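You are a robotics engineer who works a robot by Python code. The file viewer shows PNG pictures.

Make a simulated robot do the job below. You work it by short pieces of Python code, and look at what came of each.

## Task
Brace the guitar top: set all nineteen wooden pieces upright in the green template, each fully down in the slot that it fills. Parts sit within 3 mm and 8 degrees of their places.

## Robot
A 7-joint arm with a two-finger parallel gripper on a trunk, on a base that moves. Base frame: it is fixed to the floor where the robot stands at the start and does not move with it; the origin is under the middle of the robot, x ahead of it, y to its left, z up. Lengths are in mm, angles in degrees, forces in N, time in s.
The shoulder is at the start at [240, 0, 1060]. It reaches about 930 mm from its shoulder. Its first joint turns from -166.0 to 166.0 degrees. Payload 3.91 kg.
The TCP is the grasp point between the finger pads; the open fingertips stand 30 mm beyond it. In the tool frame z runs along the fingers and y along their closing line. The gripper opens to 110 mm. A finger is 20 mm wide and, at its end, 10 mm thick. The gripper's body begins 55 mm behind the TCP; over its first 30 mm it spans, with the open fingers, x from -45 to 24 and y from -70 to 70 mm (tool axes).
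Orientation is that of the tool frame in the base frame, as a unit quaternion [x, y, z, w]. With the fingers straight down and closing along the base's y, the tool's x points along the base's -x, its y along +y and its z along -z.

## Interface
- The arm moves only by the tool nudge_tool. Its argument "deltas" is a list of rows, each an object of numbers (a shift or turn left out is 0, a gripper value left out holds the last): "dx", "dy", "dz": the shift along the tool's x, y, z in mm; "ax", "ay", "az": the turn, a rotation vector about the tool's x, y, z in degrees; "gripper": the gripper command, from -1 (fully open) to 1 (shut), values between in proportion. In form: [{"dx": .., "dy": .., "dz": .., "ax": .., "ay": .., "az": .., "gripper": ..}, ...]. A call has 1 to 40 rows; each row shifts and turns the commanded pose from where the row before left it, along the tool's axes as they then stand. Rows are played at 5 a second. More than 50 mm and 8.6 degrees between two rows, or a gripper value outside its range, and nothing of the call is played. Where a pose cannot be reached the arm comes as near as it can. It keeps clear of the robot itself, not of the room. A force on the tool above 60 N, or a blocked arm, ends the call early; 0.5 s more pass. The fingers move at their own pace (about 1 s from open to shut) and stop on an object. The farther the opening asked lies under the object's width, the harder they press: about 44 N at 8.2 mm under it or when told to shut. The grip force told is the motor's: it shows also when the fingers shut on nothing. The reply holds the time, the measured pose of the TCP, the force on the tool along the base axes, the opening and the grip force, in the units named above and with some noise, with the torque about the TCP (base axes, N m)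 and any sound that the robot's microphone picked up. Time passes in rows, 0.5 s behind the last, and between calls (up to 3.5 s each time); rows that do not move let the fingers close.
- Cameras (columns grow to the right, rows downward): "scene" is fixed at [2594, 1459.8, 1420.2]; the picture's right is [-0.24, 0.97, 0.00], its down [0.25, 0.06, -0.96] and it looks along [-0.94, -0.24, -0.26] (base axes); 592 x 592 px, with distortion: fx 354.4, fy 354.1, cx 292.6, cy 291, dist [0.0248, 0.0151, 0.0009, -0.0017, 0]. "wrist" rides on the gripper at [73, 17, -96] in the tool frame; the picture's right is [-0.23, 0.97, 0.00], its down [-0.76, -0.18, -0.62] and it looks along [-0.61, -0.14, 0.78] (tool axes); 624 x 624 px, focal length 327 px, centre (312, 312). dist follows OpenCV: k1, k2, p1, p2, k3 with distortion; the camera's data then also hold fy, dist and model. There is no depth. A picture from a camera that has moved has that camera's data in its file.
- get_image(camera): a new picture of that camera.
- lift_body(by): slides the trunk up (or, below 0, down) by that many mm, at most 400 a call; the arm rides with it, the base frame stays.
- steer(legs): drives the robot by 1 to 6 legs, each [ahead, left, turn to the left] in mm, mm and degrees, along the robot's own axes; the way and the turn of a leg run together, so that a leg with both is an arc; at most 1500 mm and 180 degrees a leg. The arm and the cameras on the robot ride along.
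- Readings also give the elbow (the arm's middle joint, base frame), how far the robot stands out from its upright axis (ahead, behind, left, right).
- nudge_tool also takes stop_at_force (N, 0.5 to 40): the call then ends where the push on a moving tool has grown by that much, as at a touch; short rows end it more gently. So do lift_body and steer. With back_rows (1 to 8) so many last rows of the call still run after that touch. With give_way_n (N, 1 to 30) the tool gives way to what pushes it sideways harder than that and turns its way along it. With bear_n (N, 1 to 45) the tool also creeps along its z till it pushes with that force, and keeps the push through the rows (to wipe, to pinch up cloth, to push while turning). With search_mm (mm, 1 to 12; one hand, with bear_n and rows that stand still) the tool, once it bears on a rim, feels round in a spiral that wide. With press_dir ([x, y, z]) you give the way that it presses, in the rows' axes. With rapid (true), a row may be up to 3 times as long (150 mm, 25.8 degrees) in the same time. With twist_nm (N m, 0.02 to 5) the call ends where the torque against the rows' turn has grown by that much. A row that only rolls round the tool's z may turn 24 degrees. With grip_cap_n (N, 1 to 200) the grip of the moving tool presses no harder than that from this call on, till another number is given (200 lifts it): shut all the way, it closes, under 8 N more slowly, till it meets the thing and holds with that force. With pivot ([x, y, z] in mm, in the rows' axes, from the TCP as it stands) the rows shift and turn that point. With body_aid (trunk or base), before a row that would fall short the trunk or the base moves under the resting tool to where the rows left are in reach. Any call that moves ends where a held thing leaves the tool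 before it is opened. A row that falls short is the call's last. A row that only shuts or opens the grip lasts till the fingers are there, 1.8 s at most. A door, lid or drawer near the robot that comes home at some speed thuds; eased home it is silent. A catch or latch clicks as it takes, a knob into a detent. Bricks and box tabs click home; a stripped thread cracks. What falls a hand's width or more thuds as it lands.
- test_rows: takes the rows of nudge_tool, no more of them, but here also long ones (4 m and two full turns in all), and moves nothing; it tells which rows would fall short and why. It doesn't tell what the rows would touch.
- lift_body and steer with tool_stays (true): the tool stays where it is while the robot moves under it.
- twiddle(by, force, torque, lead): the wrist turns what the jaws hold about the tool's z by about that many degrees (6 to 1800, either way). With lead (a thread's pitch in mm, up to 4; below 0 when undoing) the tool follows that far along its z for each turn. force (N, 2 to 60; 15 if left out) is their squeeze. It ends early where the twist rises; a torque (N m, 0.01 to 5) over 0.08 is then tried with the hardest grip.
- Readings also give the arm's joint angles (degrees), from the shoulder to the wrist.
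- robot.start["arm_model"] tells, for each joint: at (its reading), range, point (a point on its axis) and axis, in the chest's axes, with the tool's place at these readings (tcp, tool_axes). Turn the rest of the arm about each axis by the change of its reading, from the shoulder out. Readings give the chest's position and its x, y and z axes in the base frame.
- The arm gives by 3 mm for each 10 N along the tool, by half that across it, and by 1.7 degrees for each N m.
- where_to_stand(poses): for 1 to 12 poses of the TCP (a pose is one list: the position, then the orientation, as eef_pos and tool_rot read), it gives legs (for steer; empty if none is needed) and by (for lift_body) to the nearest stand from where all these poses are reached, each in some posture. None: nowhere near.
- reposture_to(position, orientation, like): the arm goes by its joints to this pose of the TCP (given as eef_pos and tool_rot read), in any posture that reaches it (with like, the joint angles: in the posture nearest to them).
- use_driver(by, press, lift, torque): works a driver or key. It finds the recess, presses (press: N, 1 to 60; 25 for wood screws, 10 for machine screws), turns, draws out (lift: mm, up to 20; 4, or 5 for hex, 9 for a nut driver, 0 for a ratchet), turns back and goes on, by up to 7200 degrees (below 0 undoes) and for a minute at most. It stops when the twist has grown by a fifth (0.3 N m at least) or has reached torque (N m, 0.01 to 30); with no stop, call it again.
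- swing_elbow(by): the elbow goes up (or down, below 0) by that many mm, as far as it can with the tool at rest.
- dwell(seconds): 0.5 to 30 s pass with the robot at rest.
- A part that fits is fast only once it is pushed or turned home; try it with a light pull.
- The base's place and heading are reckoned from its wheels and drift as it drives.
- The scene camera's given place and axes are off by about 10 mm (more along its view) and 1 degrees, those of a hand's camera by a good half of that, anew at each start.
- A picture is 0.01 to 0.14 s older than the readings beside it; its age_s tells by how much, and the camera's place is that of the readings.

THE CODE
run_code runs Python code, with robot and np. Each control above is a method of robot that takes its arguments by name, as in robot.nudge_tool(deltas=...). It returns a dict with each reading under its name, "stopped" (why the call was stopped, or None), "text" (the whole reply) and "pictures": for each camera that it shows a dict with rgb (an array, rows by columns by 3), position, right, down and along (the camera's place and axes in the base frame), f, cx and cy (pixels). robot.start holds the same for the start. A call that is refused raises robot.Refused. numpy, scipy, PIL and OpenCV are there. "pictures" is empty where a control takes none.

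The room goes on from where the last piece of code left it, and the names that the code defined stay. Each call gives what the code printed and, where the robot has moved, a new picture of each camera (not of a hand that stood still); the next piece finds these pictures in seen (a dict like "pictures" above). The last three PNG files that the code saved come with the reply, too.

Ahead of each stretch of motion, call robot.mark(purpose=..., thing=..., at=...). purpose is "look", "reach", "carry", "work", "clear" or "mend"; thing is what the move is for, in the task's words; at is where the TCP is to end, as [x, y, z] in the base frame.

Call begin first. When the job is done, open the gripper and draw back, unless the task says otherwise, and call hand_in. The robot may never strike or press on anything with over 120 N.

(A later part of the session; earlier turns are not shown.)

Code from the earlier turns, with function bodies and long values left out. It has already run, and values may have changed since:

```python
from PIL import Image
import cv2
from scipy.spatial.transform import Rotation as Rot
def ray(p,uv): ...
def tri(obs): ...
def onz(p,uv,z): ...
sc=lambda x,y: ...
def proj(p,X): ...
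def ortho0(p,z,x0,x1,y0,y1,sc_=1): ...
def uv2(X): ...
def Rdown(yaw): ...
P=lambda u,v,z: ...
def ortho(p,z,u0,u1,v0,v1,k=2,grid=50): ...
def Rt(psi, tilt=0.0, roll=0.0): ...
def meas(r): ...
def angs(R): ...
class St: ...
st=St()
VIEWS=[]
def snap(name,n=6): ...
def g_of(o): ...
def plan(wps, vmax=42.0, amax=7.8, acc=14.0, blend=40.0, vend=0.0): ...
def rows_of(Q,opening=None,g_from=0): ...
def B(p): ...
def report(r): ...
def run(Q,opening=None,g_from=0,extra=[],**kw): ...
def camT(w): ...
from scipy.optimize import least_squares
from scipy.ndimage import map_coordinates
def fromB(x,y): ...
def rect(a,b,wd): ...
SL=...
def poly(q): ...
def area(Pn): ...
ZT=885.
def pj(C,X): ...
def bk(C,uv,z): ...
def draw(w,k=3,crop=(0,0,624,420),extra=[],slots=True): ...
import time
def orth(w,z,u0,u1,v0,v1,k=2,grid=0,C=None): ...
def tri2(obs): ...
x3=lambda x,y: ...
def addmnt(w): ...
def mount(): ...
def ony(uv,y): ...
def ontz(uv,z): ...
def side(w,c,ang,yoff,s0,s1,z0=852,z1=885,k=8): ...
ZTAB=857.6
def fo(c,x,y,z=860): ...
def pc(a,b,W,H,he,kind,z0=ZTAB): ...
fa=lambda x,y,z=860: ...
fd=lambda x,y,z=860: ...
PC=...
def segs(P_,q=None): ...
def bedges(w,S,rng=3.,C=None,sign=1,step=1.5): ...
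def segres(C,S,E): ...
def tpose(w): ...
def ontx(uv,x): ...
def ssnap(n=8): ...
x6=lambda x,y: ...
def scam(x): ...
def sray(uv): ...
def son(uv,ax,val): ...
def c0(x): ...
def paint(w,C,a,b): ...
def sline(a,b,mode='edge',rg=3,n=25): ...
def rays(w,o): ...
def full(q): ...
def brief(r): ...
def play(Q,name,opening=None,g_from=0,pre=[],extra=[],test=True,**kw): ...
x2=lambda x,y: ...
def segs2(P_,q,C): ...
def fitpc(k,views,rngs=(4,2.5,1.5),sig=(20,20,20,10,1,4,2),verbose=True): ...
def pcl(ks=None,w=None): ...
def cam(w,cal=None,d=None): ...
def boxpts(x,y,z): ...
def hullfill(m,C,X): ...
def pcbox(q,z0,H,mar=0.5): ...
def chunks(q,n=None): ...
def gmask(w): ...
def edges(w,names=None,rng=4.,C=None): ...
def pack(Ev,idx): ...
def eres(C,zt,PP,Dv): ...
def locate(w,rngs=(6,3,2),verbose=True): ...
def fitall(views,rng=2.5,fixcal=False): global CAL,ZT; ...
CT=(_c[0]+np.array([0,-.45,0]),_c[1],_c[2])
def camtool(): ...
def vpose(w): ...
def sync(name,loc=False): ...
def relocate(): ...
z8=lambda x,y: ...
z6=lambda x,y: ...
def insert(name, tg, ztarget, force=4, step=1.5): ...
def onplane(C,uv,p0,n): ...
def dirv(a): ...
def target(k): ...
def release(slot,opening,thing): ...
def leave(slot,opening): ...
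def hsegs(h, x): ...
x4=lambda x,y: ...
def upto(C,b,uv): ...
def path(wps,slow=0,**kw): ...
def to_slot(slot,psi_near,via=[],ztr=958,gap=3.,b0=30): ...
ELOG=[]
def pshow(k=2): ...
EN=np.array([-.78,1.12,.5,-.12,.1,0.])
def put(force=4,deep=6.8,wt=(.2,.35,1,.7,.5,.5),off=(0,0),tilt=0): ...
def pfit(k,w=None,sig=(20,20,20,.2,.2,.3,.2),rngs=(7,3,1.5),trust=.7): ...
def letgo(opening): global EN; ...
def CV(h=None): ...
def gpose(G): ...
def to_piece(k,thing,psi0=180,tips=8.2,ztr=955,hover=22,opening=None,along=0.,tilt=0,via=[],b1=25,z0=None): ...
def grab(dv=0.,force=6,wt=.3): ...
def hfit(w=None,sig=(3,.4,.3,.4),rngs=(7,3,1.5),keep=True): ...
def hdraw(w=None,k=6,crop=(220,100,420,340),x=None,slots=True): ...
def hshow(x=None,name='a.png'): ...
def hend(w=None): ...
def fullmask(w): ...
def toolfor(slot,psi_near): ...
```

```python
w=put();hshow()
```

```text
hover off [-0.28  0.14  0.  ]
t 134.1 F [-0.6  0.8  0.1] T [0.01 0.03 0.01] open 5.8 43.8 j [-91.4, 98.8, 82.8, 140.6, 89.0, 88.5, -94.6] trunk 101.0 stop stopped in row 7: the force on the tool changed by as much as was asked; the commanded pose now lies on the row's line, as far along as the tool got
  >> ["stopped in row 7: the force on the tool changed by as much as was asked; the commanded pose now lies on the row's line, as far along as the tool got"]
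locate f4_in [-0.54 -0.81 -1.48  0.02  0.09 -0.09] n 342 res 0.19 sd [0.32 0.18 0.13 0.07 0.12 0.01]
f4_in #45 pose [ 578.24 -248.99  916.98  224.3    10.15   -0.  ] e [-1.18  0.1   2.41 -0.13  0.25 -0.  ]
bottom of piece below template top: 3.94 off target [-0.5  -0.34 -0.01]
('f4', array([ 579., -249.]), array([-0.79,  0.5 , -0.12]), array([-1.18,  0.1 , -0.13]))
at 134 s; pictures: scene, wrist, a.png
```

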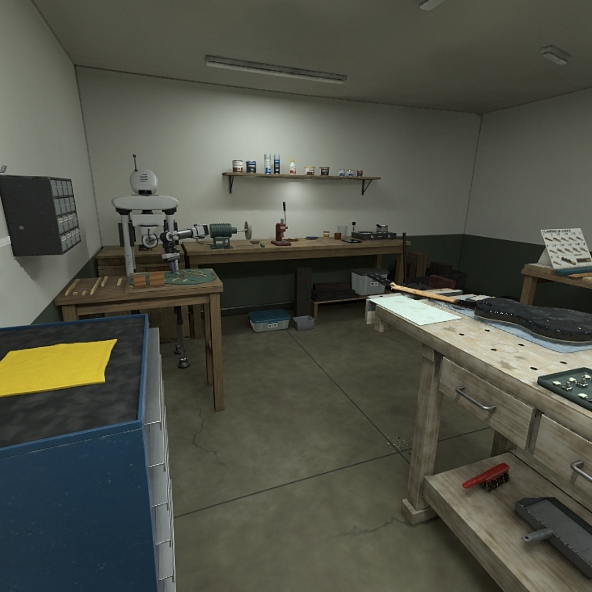

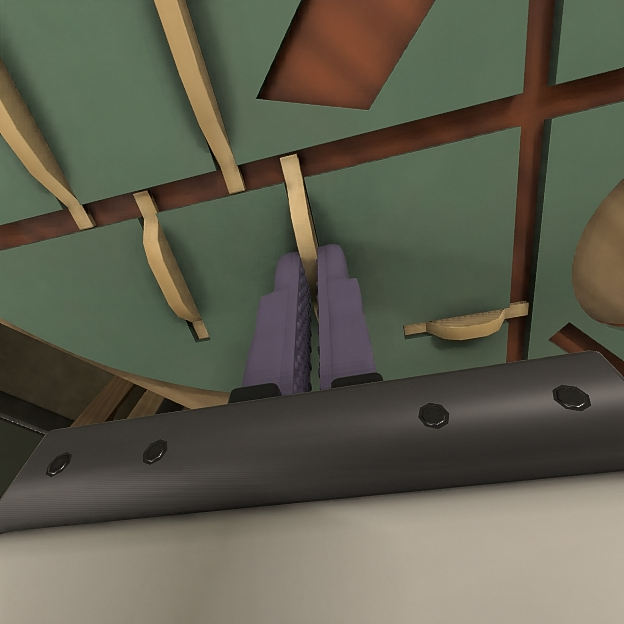

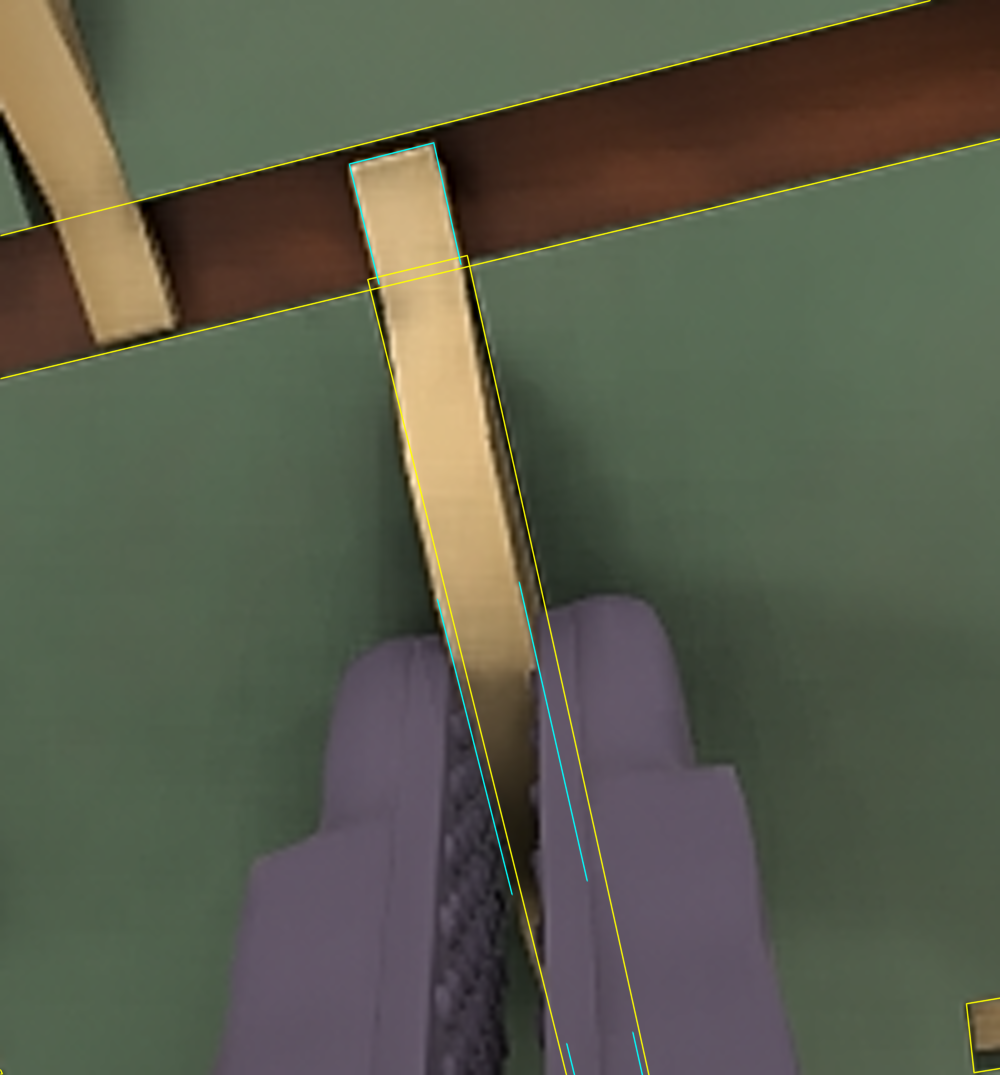

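```python
def cross():
    a,b=SL['X1'],SL['X2'];t=np.linalg.solve(np.c_[dirv(a[2]),-dirv(b[2])],b[:2]-a[:2]);return t,a[:2]+dirv(a[2])*t[0]
print(cross())
SUP=[0,1,3,4,6,7,11,12,18,19,22,23,26,27,30,31,34,35,38,39,42,43]
def lsegs(P_,q,C):
    L,Wd,H,he=q[3]/2,q[4]/2,q[5],q[6];S=[];Rm=Rot.from_euler('z',q[2],degrees=True).as_matrix();c=(C[0]-np.r_[q[:2],P_['z0']])@Rm
    for sg in(1,-1):
        z=0 if (sg==1 and c[0]>L) else he
        if c[0]*sg>L-90: S.append(((sg*L,-Wd,z),(sg*L,Wd,z),(sg,0,0)))
        xs=np.linspace(-(L-58),L-58,7)
        for a,b in zip(xs[:-1],xs[1:]): S.append(((a,sg*Wd,H),(b,sg*Wd,H),(0,sg,0)))
    if 'notch' in P_:
        S.append(((q[7]-q[8]/2,-Wd,H),(q[7]-q[8]/2,Wd,H),(1,0,0)));S.append(((q[7]+q[8]/2,-Wd,H),(q[7]+q[8]/2,Wd,H),(-1,0,0)))
    S=np.array(S,float)@Rm.T;S[:,:2]+=np.r_[q[:2],P_['z0']];return S
PC['XA']['q']=np.array([681.7,-681.4,-.85,389.9,8.9,18.5,4,43.,10]);PC['XA'].update(sf=lsegs,notch=1)
PC['XB']['q']=np.array([666.7,-799.2,-.8,364.8,8.9,18.5,4]);PC['XB']['sf']=lsegs
PC['trans']['q'][3:]=[229.8,11.9,17,4];PC['trans']['sf']=lsegs
PC['hb']['q']=np.array([835.,-720.5,-10.1,55.5,10.9,14.2,3.2]);PC['c1']['q'][3:6]=[17.7,17.7,12]
def bundle(keys,vi,rngs=(5,3,2)):
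    views=[VIEWS[i] for i in vi];off=np.cumsum([0]+[len(PC[k]['q']) for k in keys]);n=off[-1];q00=np.concatenate([PC[k]['q'] for k in keys])
    fixed=[bool(w.get('loc_ok')) for w in views]
    for rg in rngs:
        D=[]
        for j,(i,w) in enumerate(zip(vi,views)):
            C=cam(w)
            for a,k in enumerate(keys):
                if k=='flat' and i<22: continue
                P_=PC[k];sf=P_.get('sf') or segs2;S=sf(P_,P_['q'],C);E=bedges(w,S,rg,step=3.)
                if len(E): E=E[[((S[int(e[0]),:2]-C[0])@C[1][:,2]).min()>20 for e in E]]
                if len(E)>3: D.append((j,a,E,C))
        d0=np.array([w.get('d',np.zeros(6))[:3] for w in views])
        def f(x):
            o=[]
            for j,a,E,C in D:
                P_=PC[keys[a]];o.append(segres((C[0]+x[n+3*j:n+3*j+3]-d0[j],C[1],C[2]),(P_.get('sf') or segs2)(P_,x[off[a]:off[a+1]],C),E))
            o=np.concatenate(o);o=np.sign(o)*np.sqrt(2*.09*(np.sqrt(1+o*o/.09)-1))
            dd=x[n:].reshape(-1,3)
            return np.r_[o,(x[:n]-q00)*.15,np.concatenate([(dd[j]-d0[j])*8 if fixed[j] else dd[j]/.8*.6 for j in range(len(views))])]
        sol=least_squares(f,np.r_[np.concatenate([PC[k]['q'] for k in keys]),d0.ravel()],max_nfev=15);x=sol.x
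        for a,k in enumerate(keys): PC[k]['q']=x[off[a]:off[a+1]].copy()
        for j,w in enumerate(views):
            if not fixed[j]: w['d']=np.r_[x[n+3*j:n+3*j+3],0,0,0]
    for k in keys: print(k,PC[k]['q'].round(2))
    print([(i,w['d'][:3].round(1).tolist()) for i,w in zip(vi,views)],np.median(abs(sol.fun)))
for i in (0,1,3,4,18,19): VIEWS[i]['loc_ok']=True
t0=time.time();bundle(['XA','XB','trans','flat','hb','c1'],SUP);print(time.time()-t0)
qa,qb=PC['XA']['q'],PC['XB']['q']
ims=[side(VIEWS[18],qa[:2],qa[2],qa[4]/2,-200,20,k=7),side(VIEWS[34],qa[:2],qa[2],-qa[4]/2,-200,20,k=7),side(VIEWS[42],qa[:2],qa[2],-qa[4]/2,-15,205,k=7),side(VIEWS[0],qb[:2],qb[2],qb[4]/2,-195,25,k=7),side(VIEWS[3],qb[:2],qb[2],qb[4]/2,-75,145,k=7),side(VIEWS[30],qb[:2],qb[2],qb[4]/2,-175,45,k=7)]
Image.fromarray(np.vstack(ims)).save('a.png')
```

```text
(array([-32.49930251,  45.00419575]), array([ 675.02713685, -280.24911681]))
XA [ 680.52 -681.6    -0.89  391.26    8.9    17.36    4.68   44.53   10.69]
XB [ 665.83 -800.07   -0.86  365.23    8.91   17.82    3.97]
trans [ 580.58 -647.86   -2.14  229.35   11.85   16.34    4.87]
flat [ 631.13 -566.43   -0.38  170.51   17.58    7.44    8.3 ]
hb [ 836.82 -720.57  -10.61   59.5    10.71   13.3     1.53]
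c1 [ 832.1  -763.97   -6.87   17.61   17.4    11.37   11.  ]
[(0, [-0.3, 0.2, 0.3]), (1, [-0.2, -0.8, -0.4]), (3, [0.3, -0.3, 0.3]), (4, [-0.5, 0.3, 0.1]), (6, [0.2, 0.1, -0.5]), (7, [0.1, 0.6, -0.4]), (11, [0.0, 0.4, -0.4]), (12, [-0.5, -0.7, 0.4]), (18, [-0.3, 0.2, 0.2]), (19, [1.4, 0.6, 0.3]), (22, [-0.5, 1.2, -0.7]), (23, [0.4, -1.1, 0.0]), (26, [-1.0, -1.4, 0.4]), (27, [0.3, -0.5, -0.8]), (30, [-0.9, -0.8, 0.3]), (31, [-0.7, 0.4, 0.5]), (34, [0.1, -0.3, 0.4]), (35, [-0.1, -1.1, 1.5]), (38, [-1.0, -0.0, 0.1]), (39, [0.3, 0.2, -0.3]), (42, [-1.3, 1.0, 0.1]), (43, [0.2, -0.4, 0.8])] 0.12318749315931893
104.0582435131073
at 134 s; pictures: a.png
```

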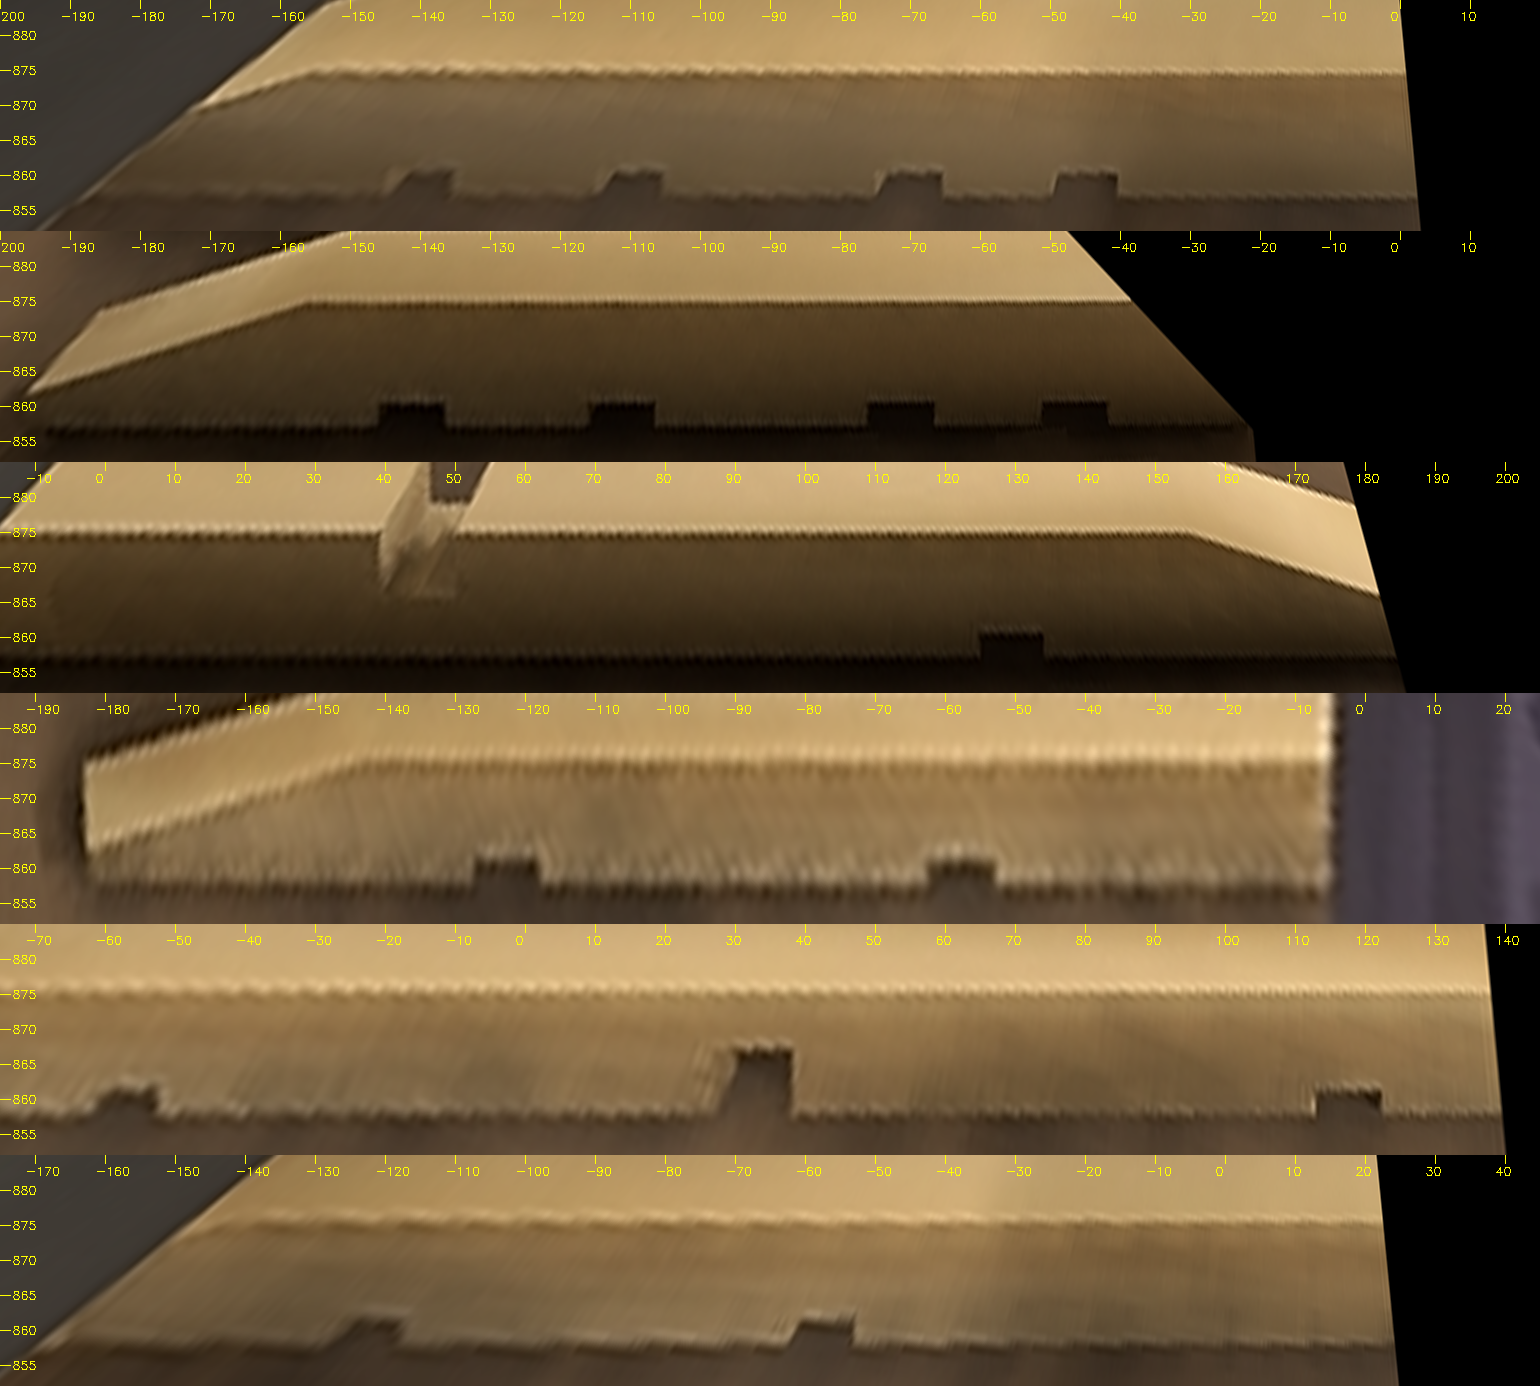

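```python
PC['XA']['q'][[0,3,5,7]]=[680.15,389.9,17.5,44.9];PC['XB']['q'][[3,5]]=[364.8,17.5]
def pfit(k,w=None,rngs=(7,3,1.5),trust=.7):
    q0=PC[k]['q'].copy();sig=np.r_[20,20,20,.2,.2,.3,np.full(len(q0)-6,.2)];fitpc(k,[w or st.w],rngs=rngs,sig=sig);q=PC[k]['q'];d=q[:3]-q0[:3];print('fit-map',d.round(2))
    ok=np.linalg.norm(d[:2])<2.8 and abs(d[2])<1.5
    q[3:]=q0[3:]
    if ok: q[:2]=q0[:2]+(1-trust)*d[:2];q[2]=q0[2]+.3*d[2]
    return ok
del PC['fLb']
letgo(17)
w=to_piece('XA','X brace with the notch on top',tips=8.5,hover=22)
pfit('XA');pshow()
```

```text
t 134.9 F [-0.2  0.3  0.5] T [-0.02 -0.03 -0.02] open 16.6 0.1 j [-91.4, 98.8, 82.8, 140.6, 89.0, 88.5, -94.6] trunk 101.0 stop None
  >> ['mean force: [0.01, 0.22, -0.08]']
EN [-0.81  0.25  0.5  -0.12  0.1   0.  ]
t 138.5 F [-0.8  0.6  0.3] T [ 0.05 -0.02 -0.01] open 16.6 0.1 j [-14.3, 101.8, 90.4, 99.5, 78.4, 87.8, -84.7] trunk 107.0 stop None
XA_hov #46 pose [ 680.36 -681.89  917.7   179.38   -0.09    0.05] e [-0.6   0.33  0.1   0.15  0.01  0.05]
[ 680.15 -681.6    -0.89  389.9     8.9    17.5     4.68   44.9    10.69]
XA [ 680.55 -681.47   -0.86  389.9     8.85   17.5     4.68   44.9    10.74] [189] 0.19
fit-map [0.4  0.13 0.03]
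at 139 s; pictures: scene, wrist, a.png
```

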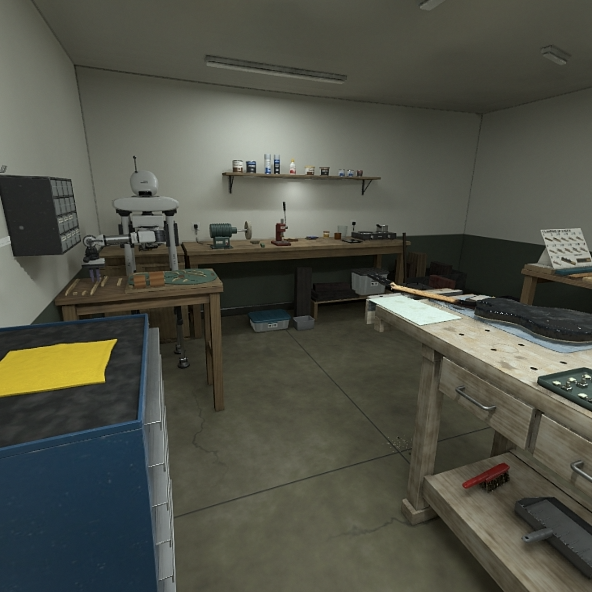

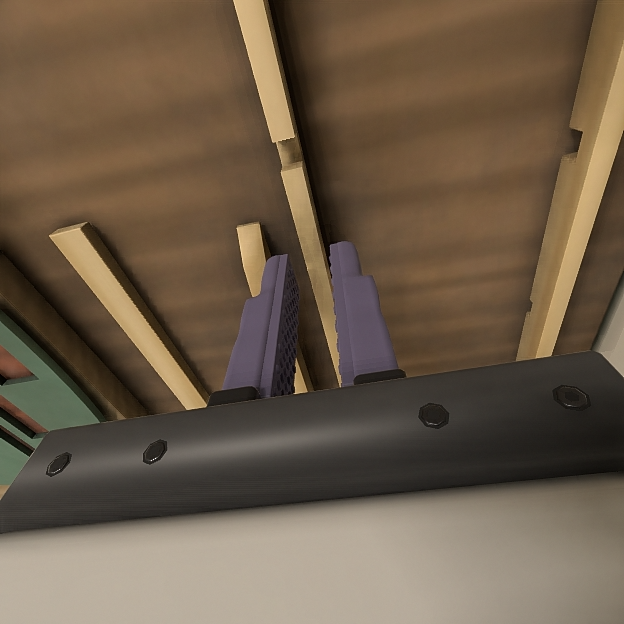

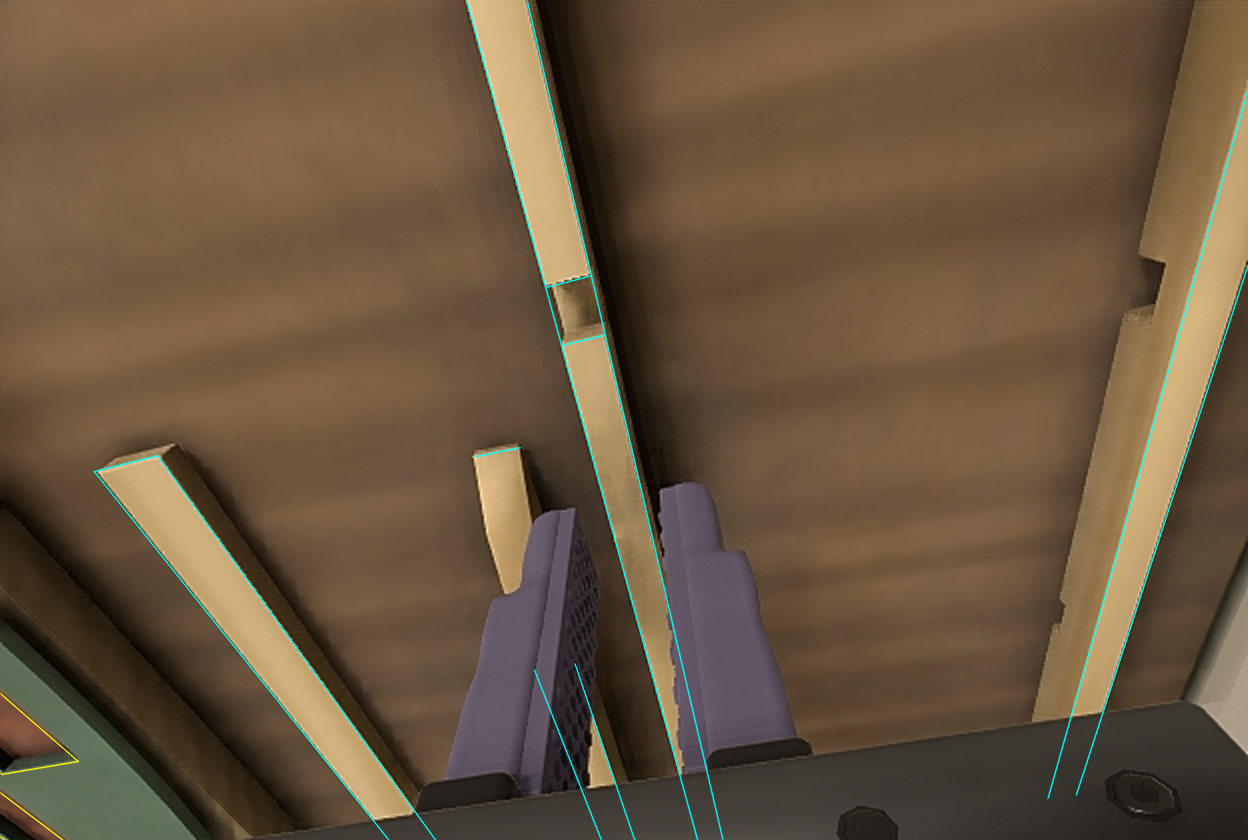

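```python
def xsegs(h,x):
    Wd,H=h['W']/2,h['H'];S=[];x0=-h['dx0']
    if 'ns' in h:
        a,b=h['ns']-h['nw']/2,h['ns']+h['nw']/2
        S+=[((b,-Wd,H),(b,Wd,H),(-1,0,0)),((a,-Wd,H),(a,Wd,H),(1,0,0))];spans=[(x0+16,a-1),(b+1,x0+92)]
    else: spans=[(x0+16,x0+50),(x0+50,x0+92)]
    for a,b in spans:
        for sg in(1,-1): S.append(((a,sg*Wd,H),(b,sg*Wd,H),(0,sg,0)))
    S=np.array(S,float)@Rot.from_euler('z',x[2],degrees=True).as_matrix().T;S[:,:,2]*=-1;S[:,:2]+=np.array([x[0],x[1],x[3]]);return S
ok=grab()
st.held.update(sf=xsegs,ns=45.,nw=10.7,dx0=0.)
x=hfit();hshow(x)
```

```text
t 140.6 F [ 0.2  0.2 -0.1] T [-0.    0.01  0.  ] open 7.8 44.2 j [-14.2, 100.3, 92.3, 100.1, 80.2, 86.1, -84.6] trunk 107.0 stop None
  >> ['mean force: [-0.15, 0.22, -0.04]']
XA_grip #47 pose [ 678.73 -681.9   896.11  178.83   -0.      0.11] e [-2.28  0.31  0.38 -0.33  0.07  0.13]
zb 38.5
held [ 0.01 -0.31 -0.28 38.68] [ 8  8 22 22 34 36] 0.17
at 141 s; pictures: scene, wrist, a.png
```

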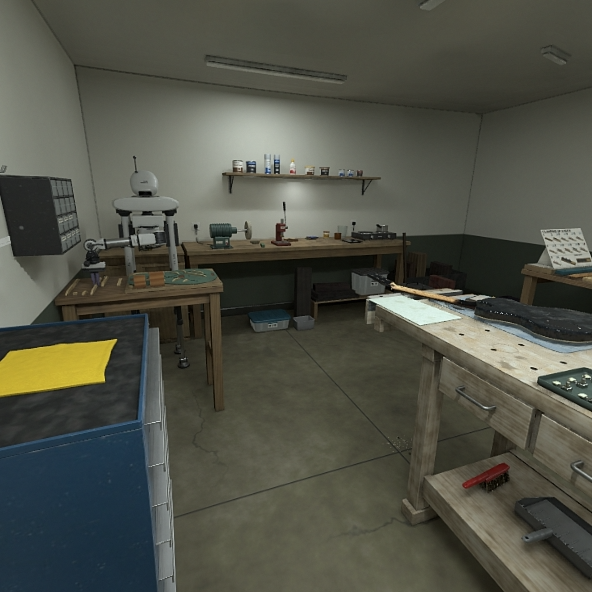

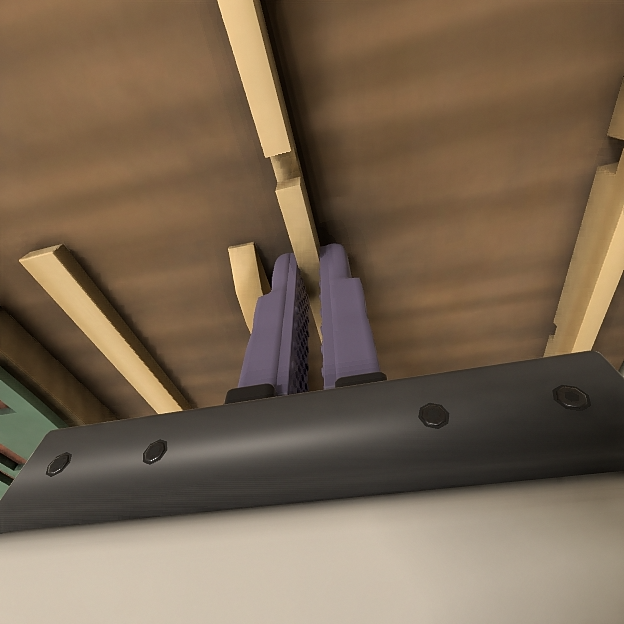

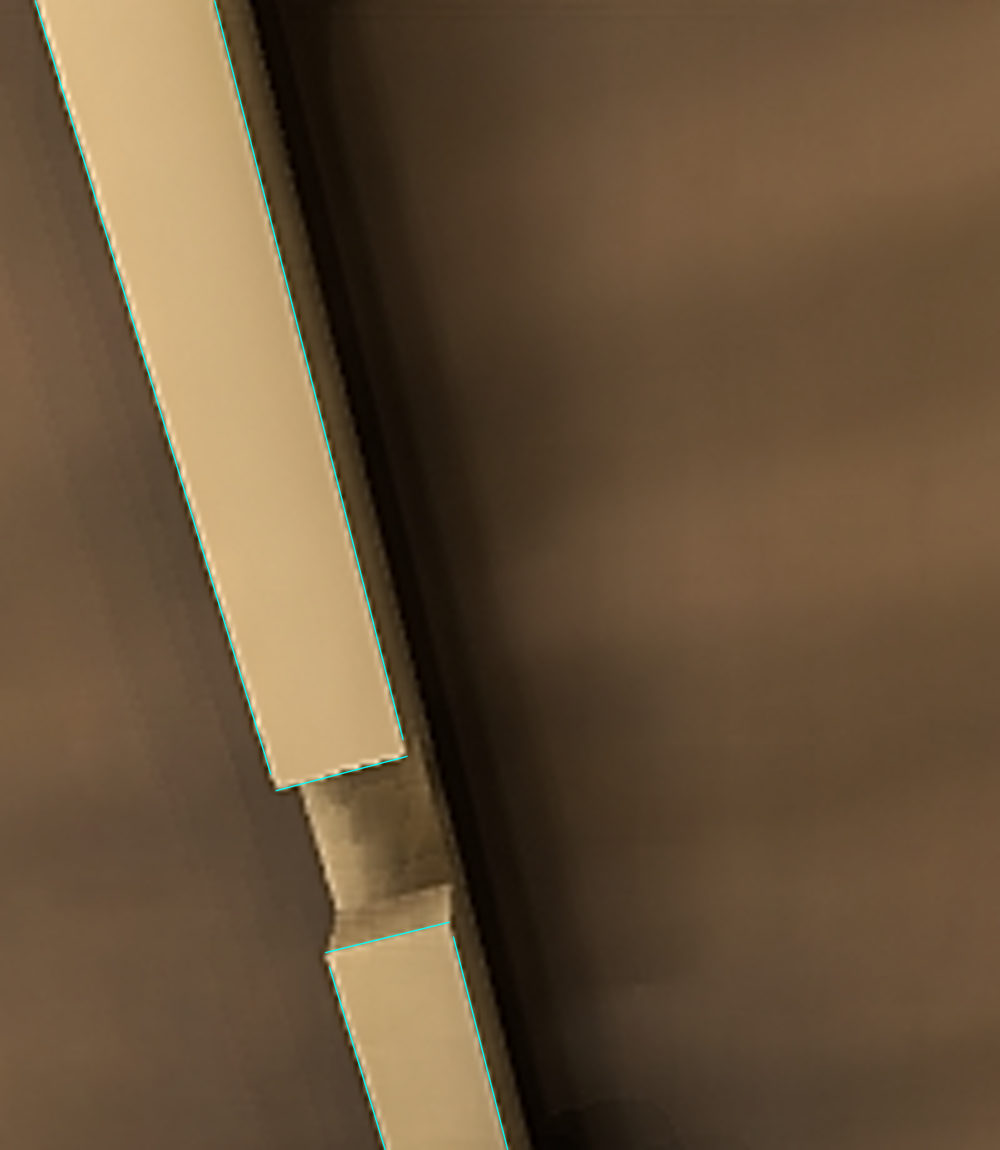

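```python
st.held['dpsi']=-.22
w=to_slot('X2',134,via=[(640,-480,958,153)],gap=3.5)
x=hfit();print((st.x-toolfor(*st.sl)).round(2));hshow();Image.fromarray(draw(w,2)).save('b.png')
```

```text
t 144.7 F [-0.5  1.2 -0.2] T [ 0.    0.   -0.01] open 7.8 44.1 j [-80.7, 92.9, 80.6, 123.0, 82.4, 96.4, 3.0] trunk 107.0 stop None
locate X2_hov [-0.64  0.21  0.21  0.01  0.01  0.  ] n 307 res 0.15 sd [0.2  0.17 0.1  0.05 0.07 0.02]
X2_hov #48 pose [ 643.61 -247.4   924.97  133.7    -0.16   -0.01] e [-0.65  1.    0.4  -0.34 -0.06 -0.01]
wanted [ 643.45 -248.16  925.07  133.92    0.      0.  ]
held [ 0.06 -0.35 -0.14 38.69] [ 8  8 22 22 34 36] 0.19
[ 0.22  0.74 -0.1  -0.3  -0.16 -0.01]
at 145 s; pictures: scene, wrist, a.png, b.png
```

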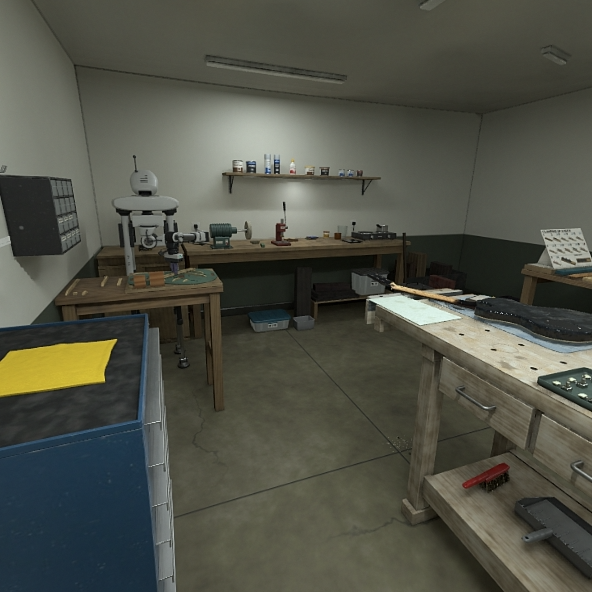

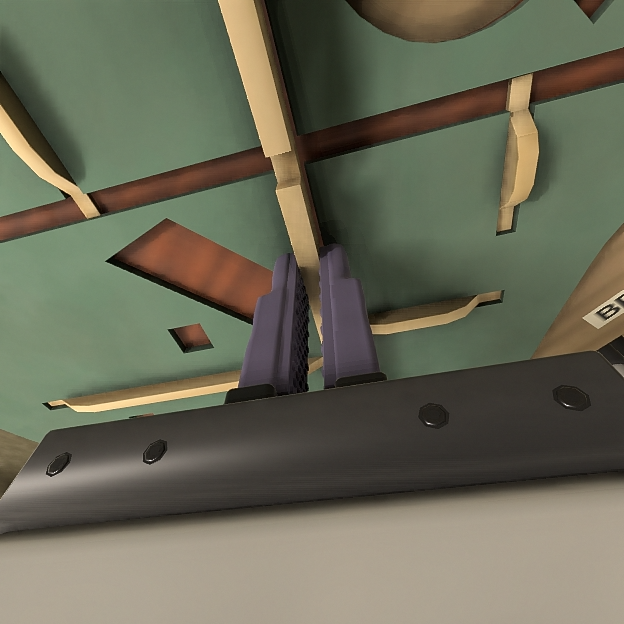

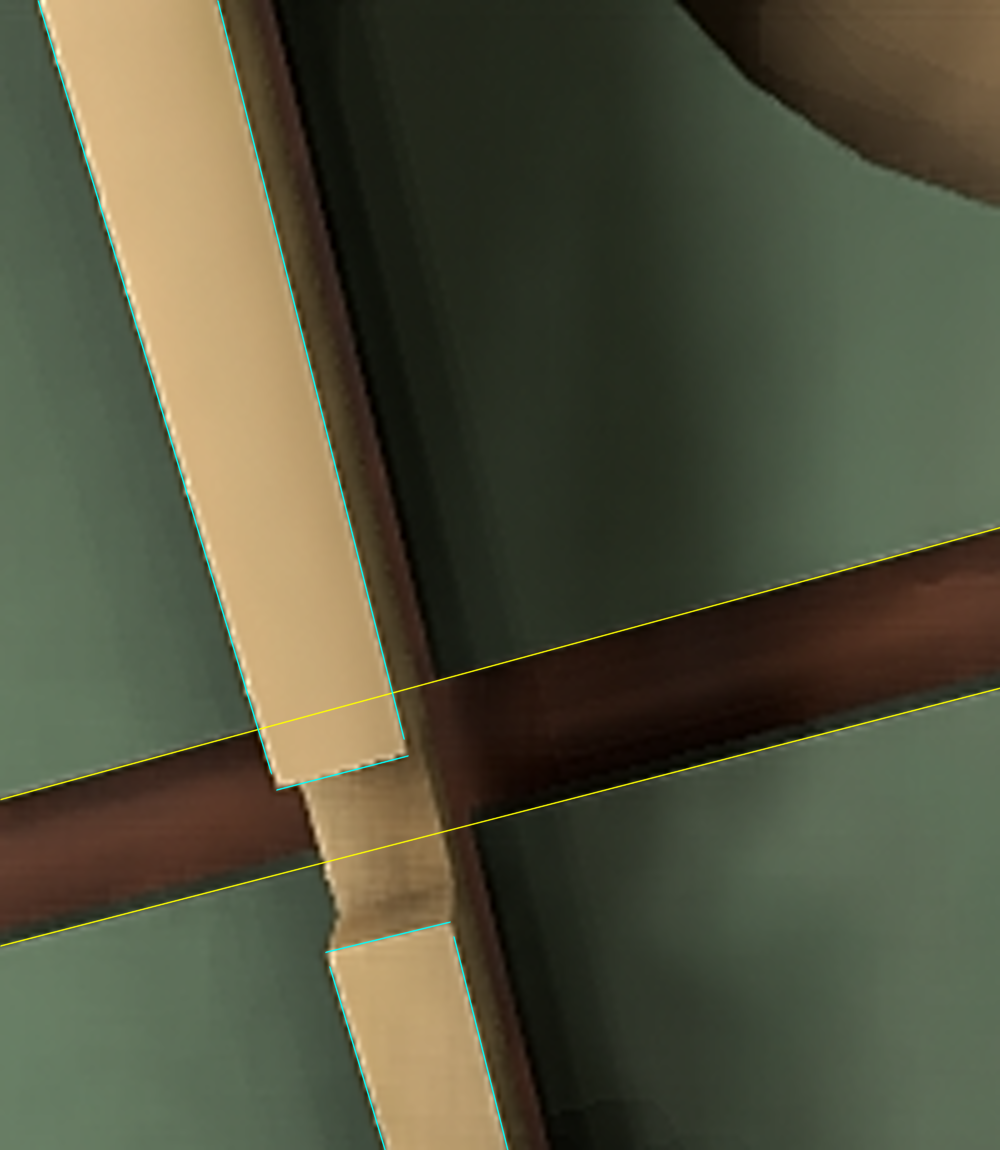

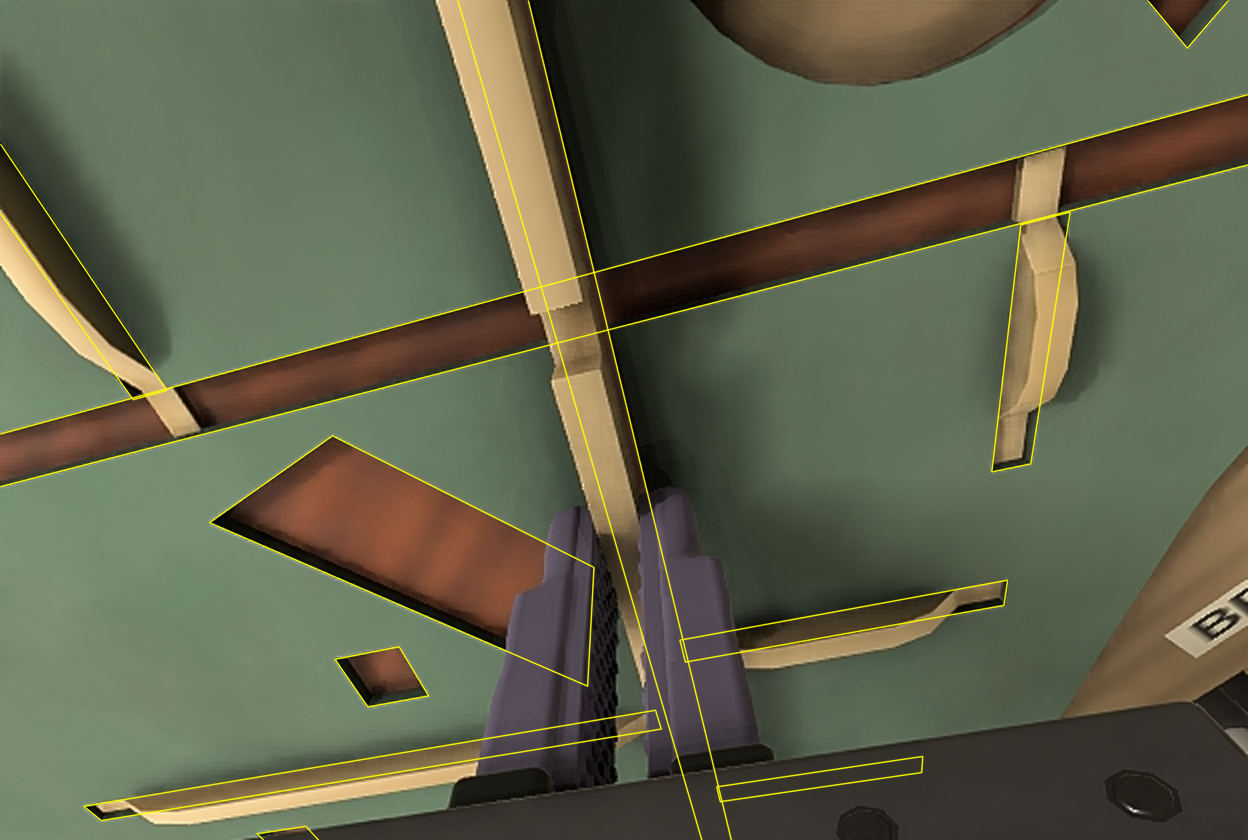

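```python
def closer(gap=1.3,wt=(.75,.75,1,1,.5,.5),dpsi=0.):
    tg=toolfor(*st.sl);tg[2]=ZT+gap+st.zb;tg[3]+=dpsi;wt=np.array(wt);e=st.e*wt+EN*(1-wt);c=tg-e;c[4:]=st.a[1:];z0=st.p[2]
    Q=np.array([np.r_[c[:2],z,c[3:]] for z in np.linspace(z0,c[2],3)[1:]])
    r=robot.nudge_tool(deltas=rows_of(Q)+[{}],stop_at_force=3);st.r=r;st.p=Q[-1][:3].copy();st.a=Q[-1][3:].copy();st.R=Rt(*st.a);brief(r)
    sync(st.sl[0]+'_hov2',loc=True)
def offs():
    tg=toolfor(*st.sl);d=st.x-tg;o=Rt(tg[3]).inv().apply(np.r_[d[:2],0]);h=st.held
    ends=[o[1]-np.radians(d[3])*(h['dx']+s_*h['L']/2) for s_ in(1,-1)]
    print('along %.2f across %.2f yaw %.2f ends'%(o[0],o[1],d[3]),np.round(ends,2),'gap %.2f'%(st.x[2]-st.zb-ZT))
st.zb=st.held['zb']=38.6
offs();closer(dpsi=-.03);hfit();offs()
```

```text
along -0.38 across -0.67 yaw -0.30 ends [ 0.34 -1.68] gap 3.31
t 145.5 F [-0.4 -0.4 -0.6] T [-0.    0.01  0.02] open 7.8 44.2 j [-80.7, 92.8, 80.8, 123.2, 82.5, 96.2, 2.3] trunk 107.0 stop None
locate X2_hov2 [-0.16 -0.26 -0.29 -0.01  0.01  0.13] n 306 res 0.14 sd [0.2  0.17 0.09 0.05 0.07 0.02]
X2_hov2 #49 pose [ 643.16 -248.34  923.31  134.18   -0.11   -0.03] e [-0.93  0.63  0.75 -0.12 -0.01 -0.03]
held [ 0.06 -0.35 -0.12 38.69] [ 8  8 22 22 34 36] 0.17
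along -0.02 across 0.30 yaw 0.17 ends [-0.28  0.89] gap 1.65
at 146 s; pictures: scene, wrist
```

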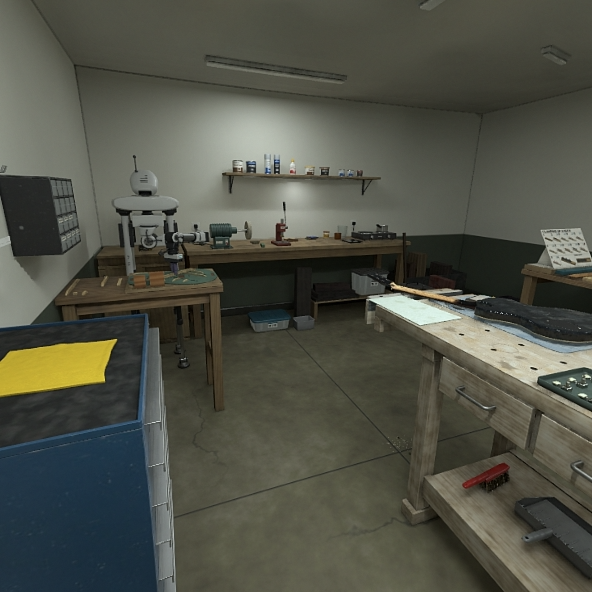

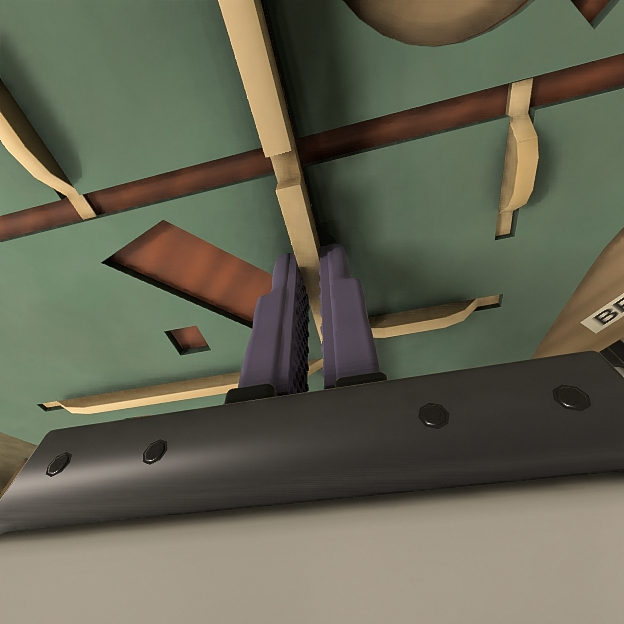

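```python
def down(along=0.,across=0.,dpsi=0.,force=4,deep=7.,step=1.2,dtilt=0.):
    tg=st.x.copy();tg[:2]+=Rt(st.x[3]).apply([along,across,0])[:2];tg[3]+=dpsi;tg[4]+=dtilt;eh=st.e.copy()
    w=insert(st.sl[0]+'_in',tg,ZT-deep+st.zb,force=force,step=step);ELOG.append((st.sl[0],tg[:2].round(),eh[[0,1,3]].round(2),st.e[[0,1,3]].round(2)));return w
w=down(across=-.27,dpsi=-.05)
x=hfit(keep=False,sig=(3,.4,.3,2));offs();hshow()
```

```text
t 147.8 F [ 0.4 -0.2  0. ] T [-0.07 -0.08  0.  ] open 7.8 44.3 j [-80.8, 92.4, 81.5, 123.3, 83.3, 95.7, 2.4] trunk 105.0 stop stopped in row 9: the force on the tool changed by as much as was asked; the commanded pose now lies on the row's line, as far along as the tool got
  >> ["stopped in row 9: the force on the tool changed by as much as was asked; the commanded pose now lies on the row's line, as far along as the tool got"]
locate X2_in [-0.65 -0.66  0.26 -0.03  0.03  0.12] n 301 res 0.14 sd [0.24 0.18 0.1  0.06 0.09 0.02]
X2_in #50 pose [ 643.41 -248.3   917.46  134.18   -0.03   -0.02] e [-0.86  0.47  3.54 -0.07  0.07 -0.02]
bottom of piece below template top: 4.21 off target [ 0.06 -0.15  0.05]
held [ 0.03 -0.32 -0.11 38.88] [ 8  8 22 22 34 36] 0.19
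along 0.13 across 0.10 yaw 0.17 ends [-0.48  0.67] gap -4.21
at 148 s; pictures: scene, wrist, a.png
```

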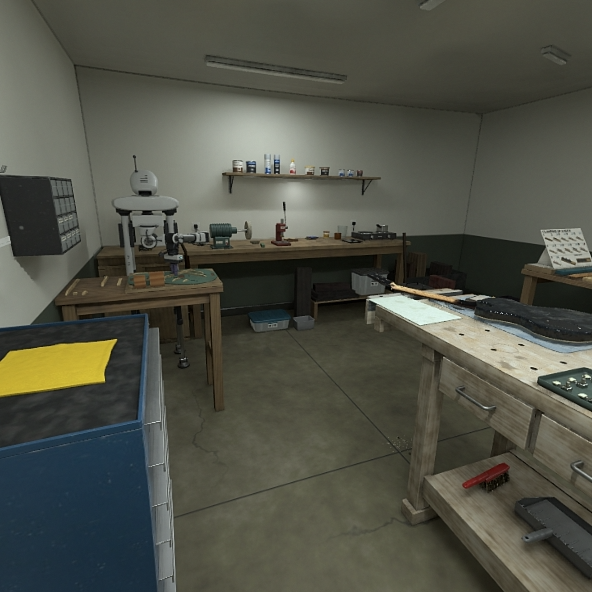

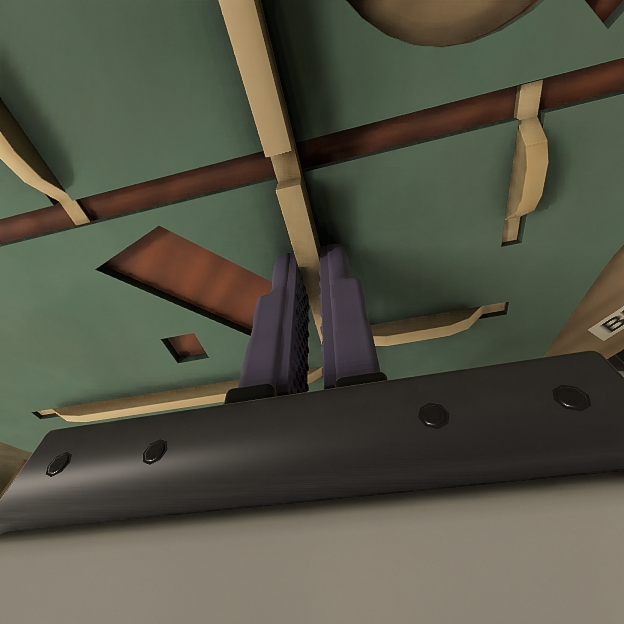

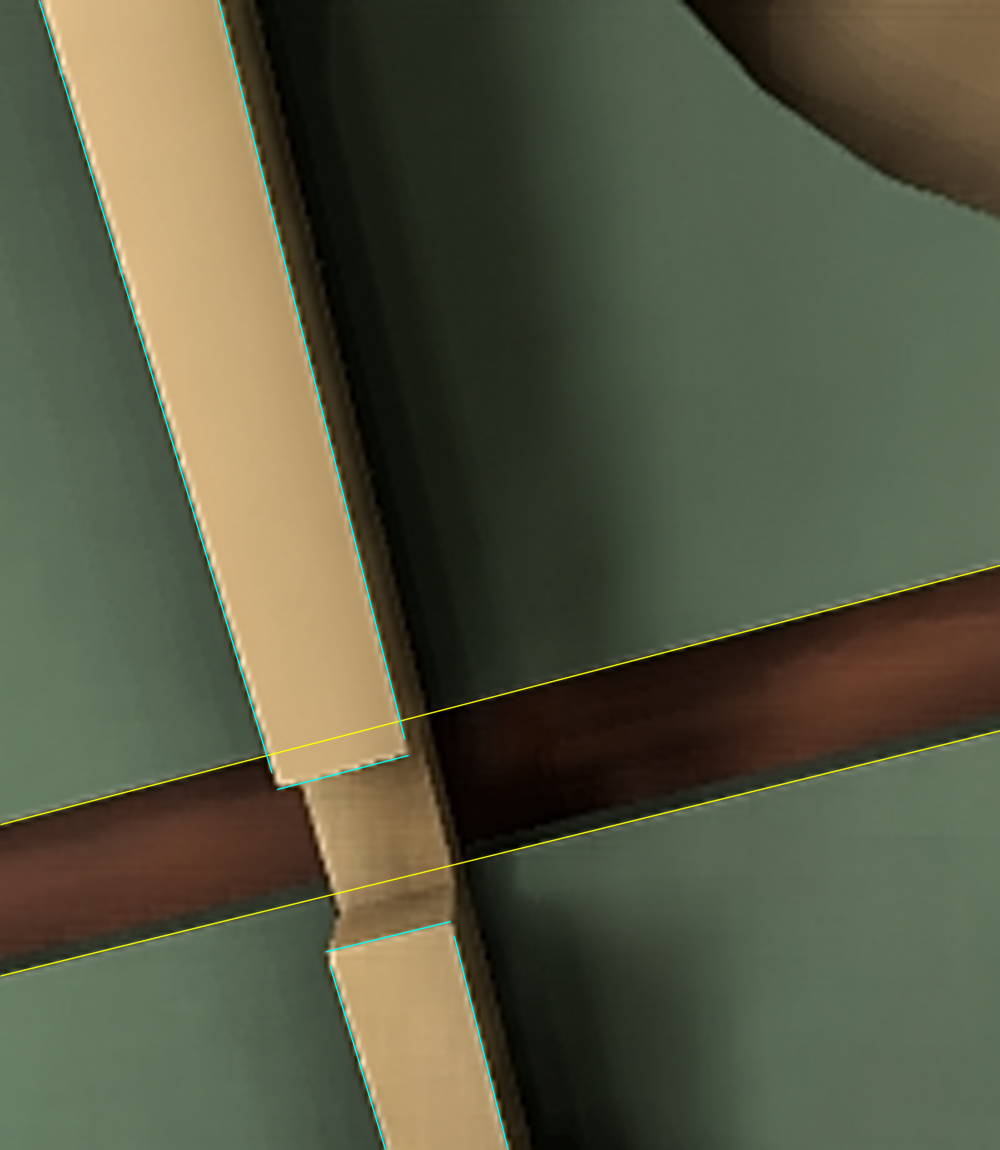

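```python
del PC['XA']
letgo(22)
q=PC['XB']['q'];psi=180+q[2];Rg=Rt(psi,0,-11);zax=Rg.apply([0,0,1]);print(zax)
gXB=np.r_[np.r_[q[:2],ZTAB+.85]-Rg.apply([0,-.35,38.7]),psi,0,-11]
hv=gXB.copy();hv[:3]-=zax*24;x=np.r_[st.p,st.a]+EN;top=gXB.copy();top[:3]-=zax*58
print(gXB.round(1),hv.round(1),top.round(1))
st.gr=dict(k='XB',thing='X brace with the notch underneath',psi0=180,tilt=0,along=0)
robot.mark(purpose='reach',thing=st.gr['thing'],at=B(gXB))
Q=path([(x[0],x[1],958,*x[3:]),(660,-690,958,psi-3,0,-11),top,hv],blend=[22,60,25],acc=10)
w=play(Q,'XB_hov',extra=[{}])
pfit('XB');pshow(3)
```

```text
t 148.6 F [ 0.1  0.1 -1. ] T [-0.04  0.02  0.01] open 21.7 0.1 j [-80.8, 92.4, 81.5, 123.3, 83.3, 95.7, 2.4] trunk 105.0 stop None
  >> ['mean force: [0.15, -0.07, 0.19]']
EN [-0.83  0.35  0.5  -0.12  0.1   0.  ]
[-0.00287312 -0.19078736 -0.98162718]
[ 665.9 -793.   896.5  179.1    0.   -11. ] [ 666.  -788.4  920.1  179.1    0.   -11. ] [ 666.1 -782.   953.4  179.1    0.   -11. ]
t 152.9 F [ 0.1  0.5 -0.1] T [0.03 0.01 0.02] open 21.7 0.0 j [-3.9, 101.7, 92.7, 92.2, 77.7, 75.9, -87.1] trunk 105.0 stop None
XB_hov #51 pose [ 665.28 -787.17  920.07  179.1    -0.11  -10.97] e [-1.56  1.62  0.51 -0.15 -0.01  0.03]
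XB [ 665.85 -799.02   -1.23  364.8     9.25   17.52    3.97] [190] 0.75
fit-map [ 0.02  1.05 -0.37]
at 153 s; pictures: scene, wrist, a.png
```

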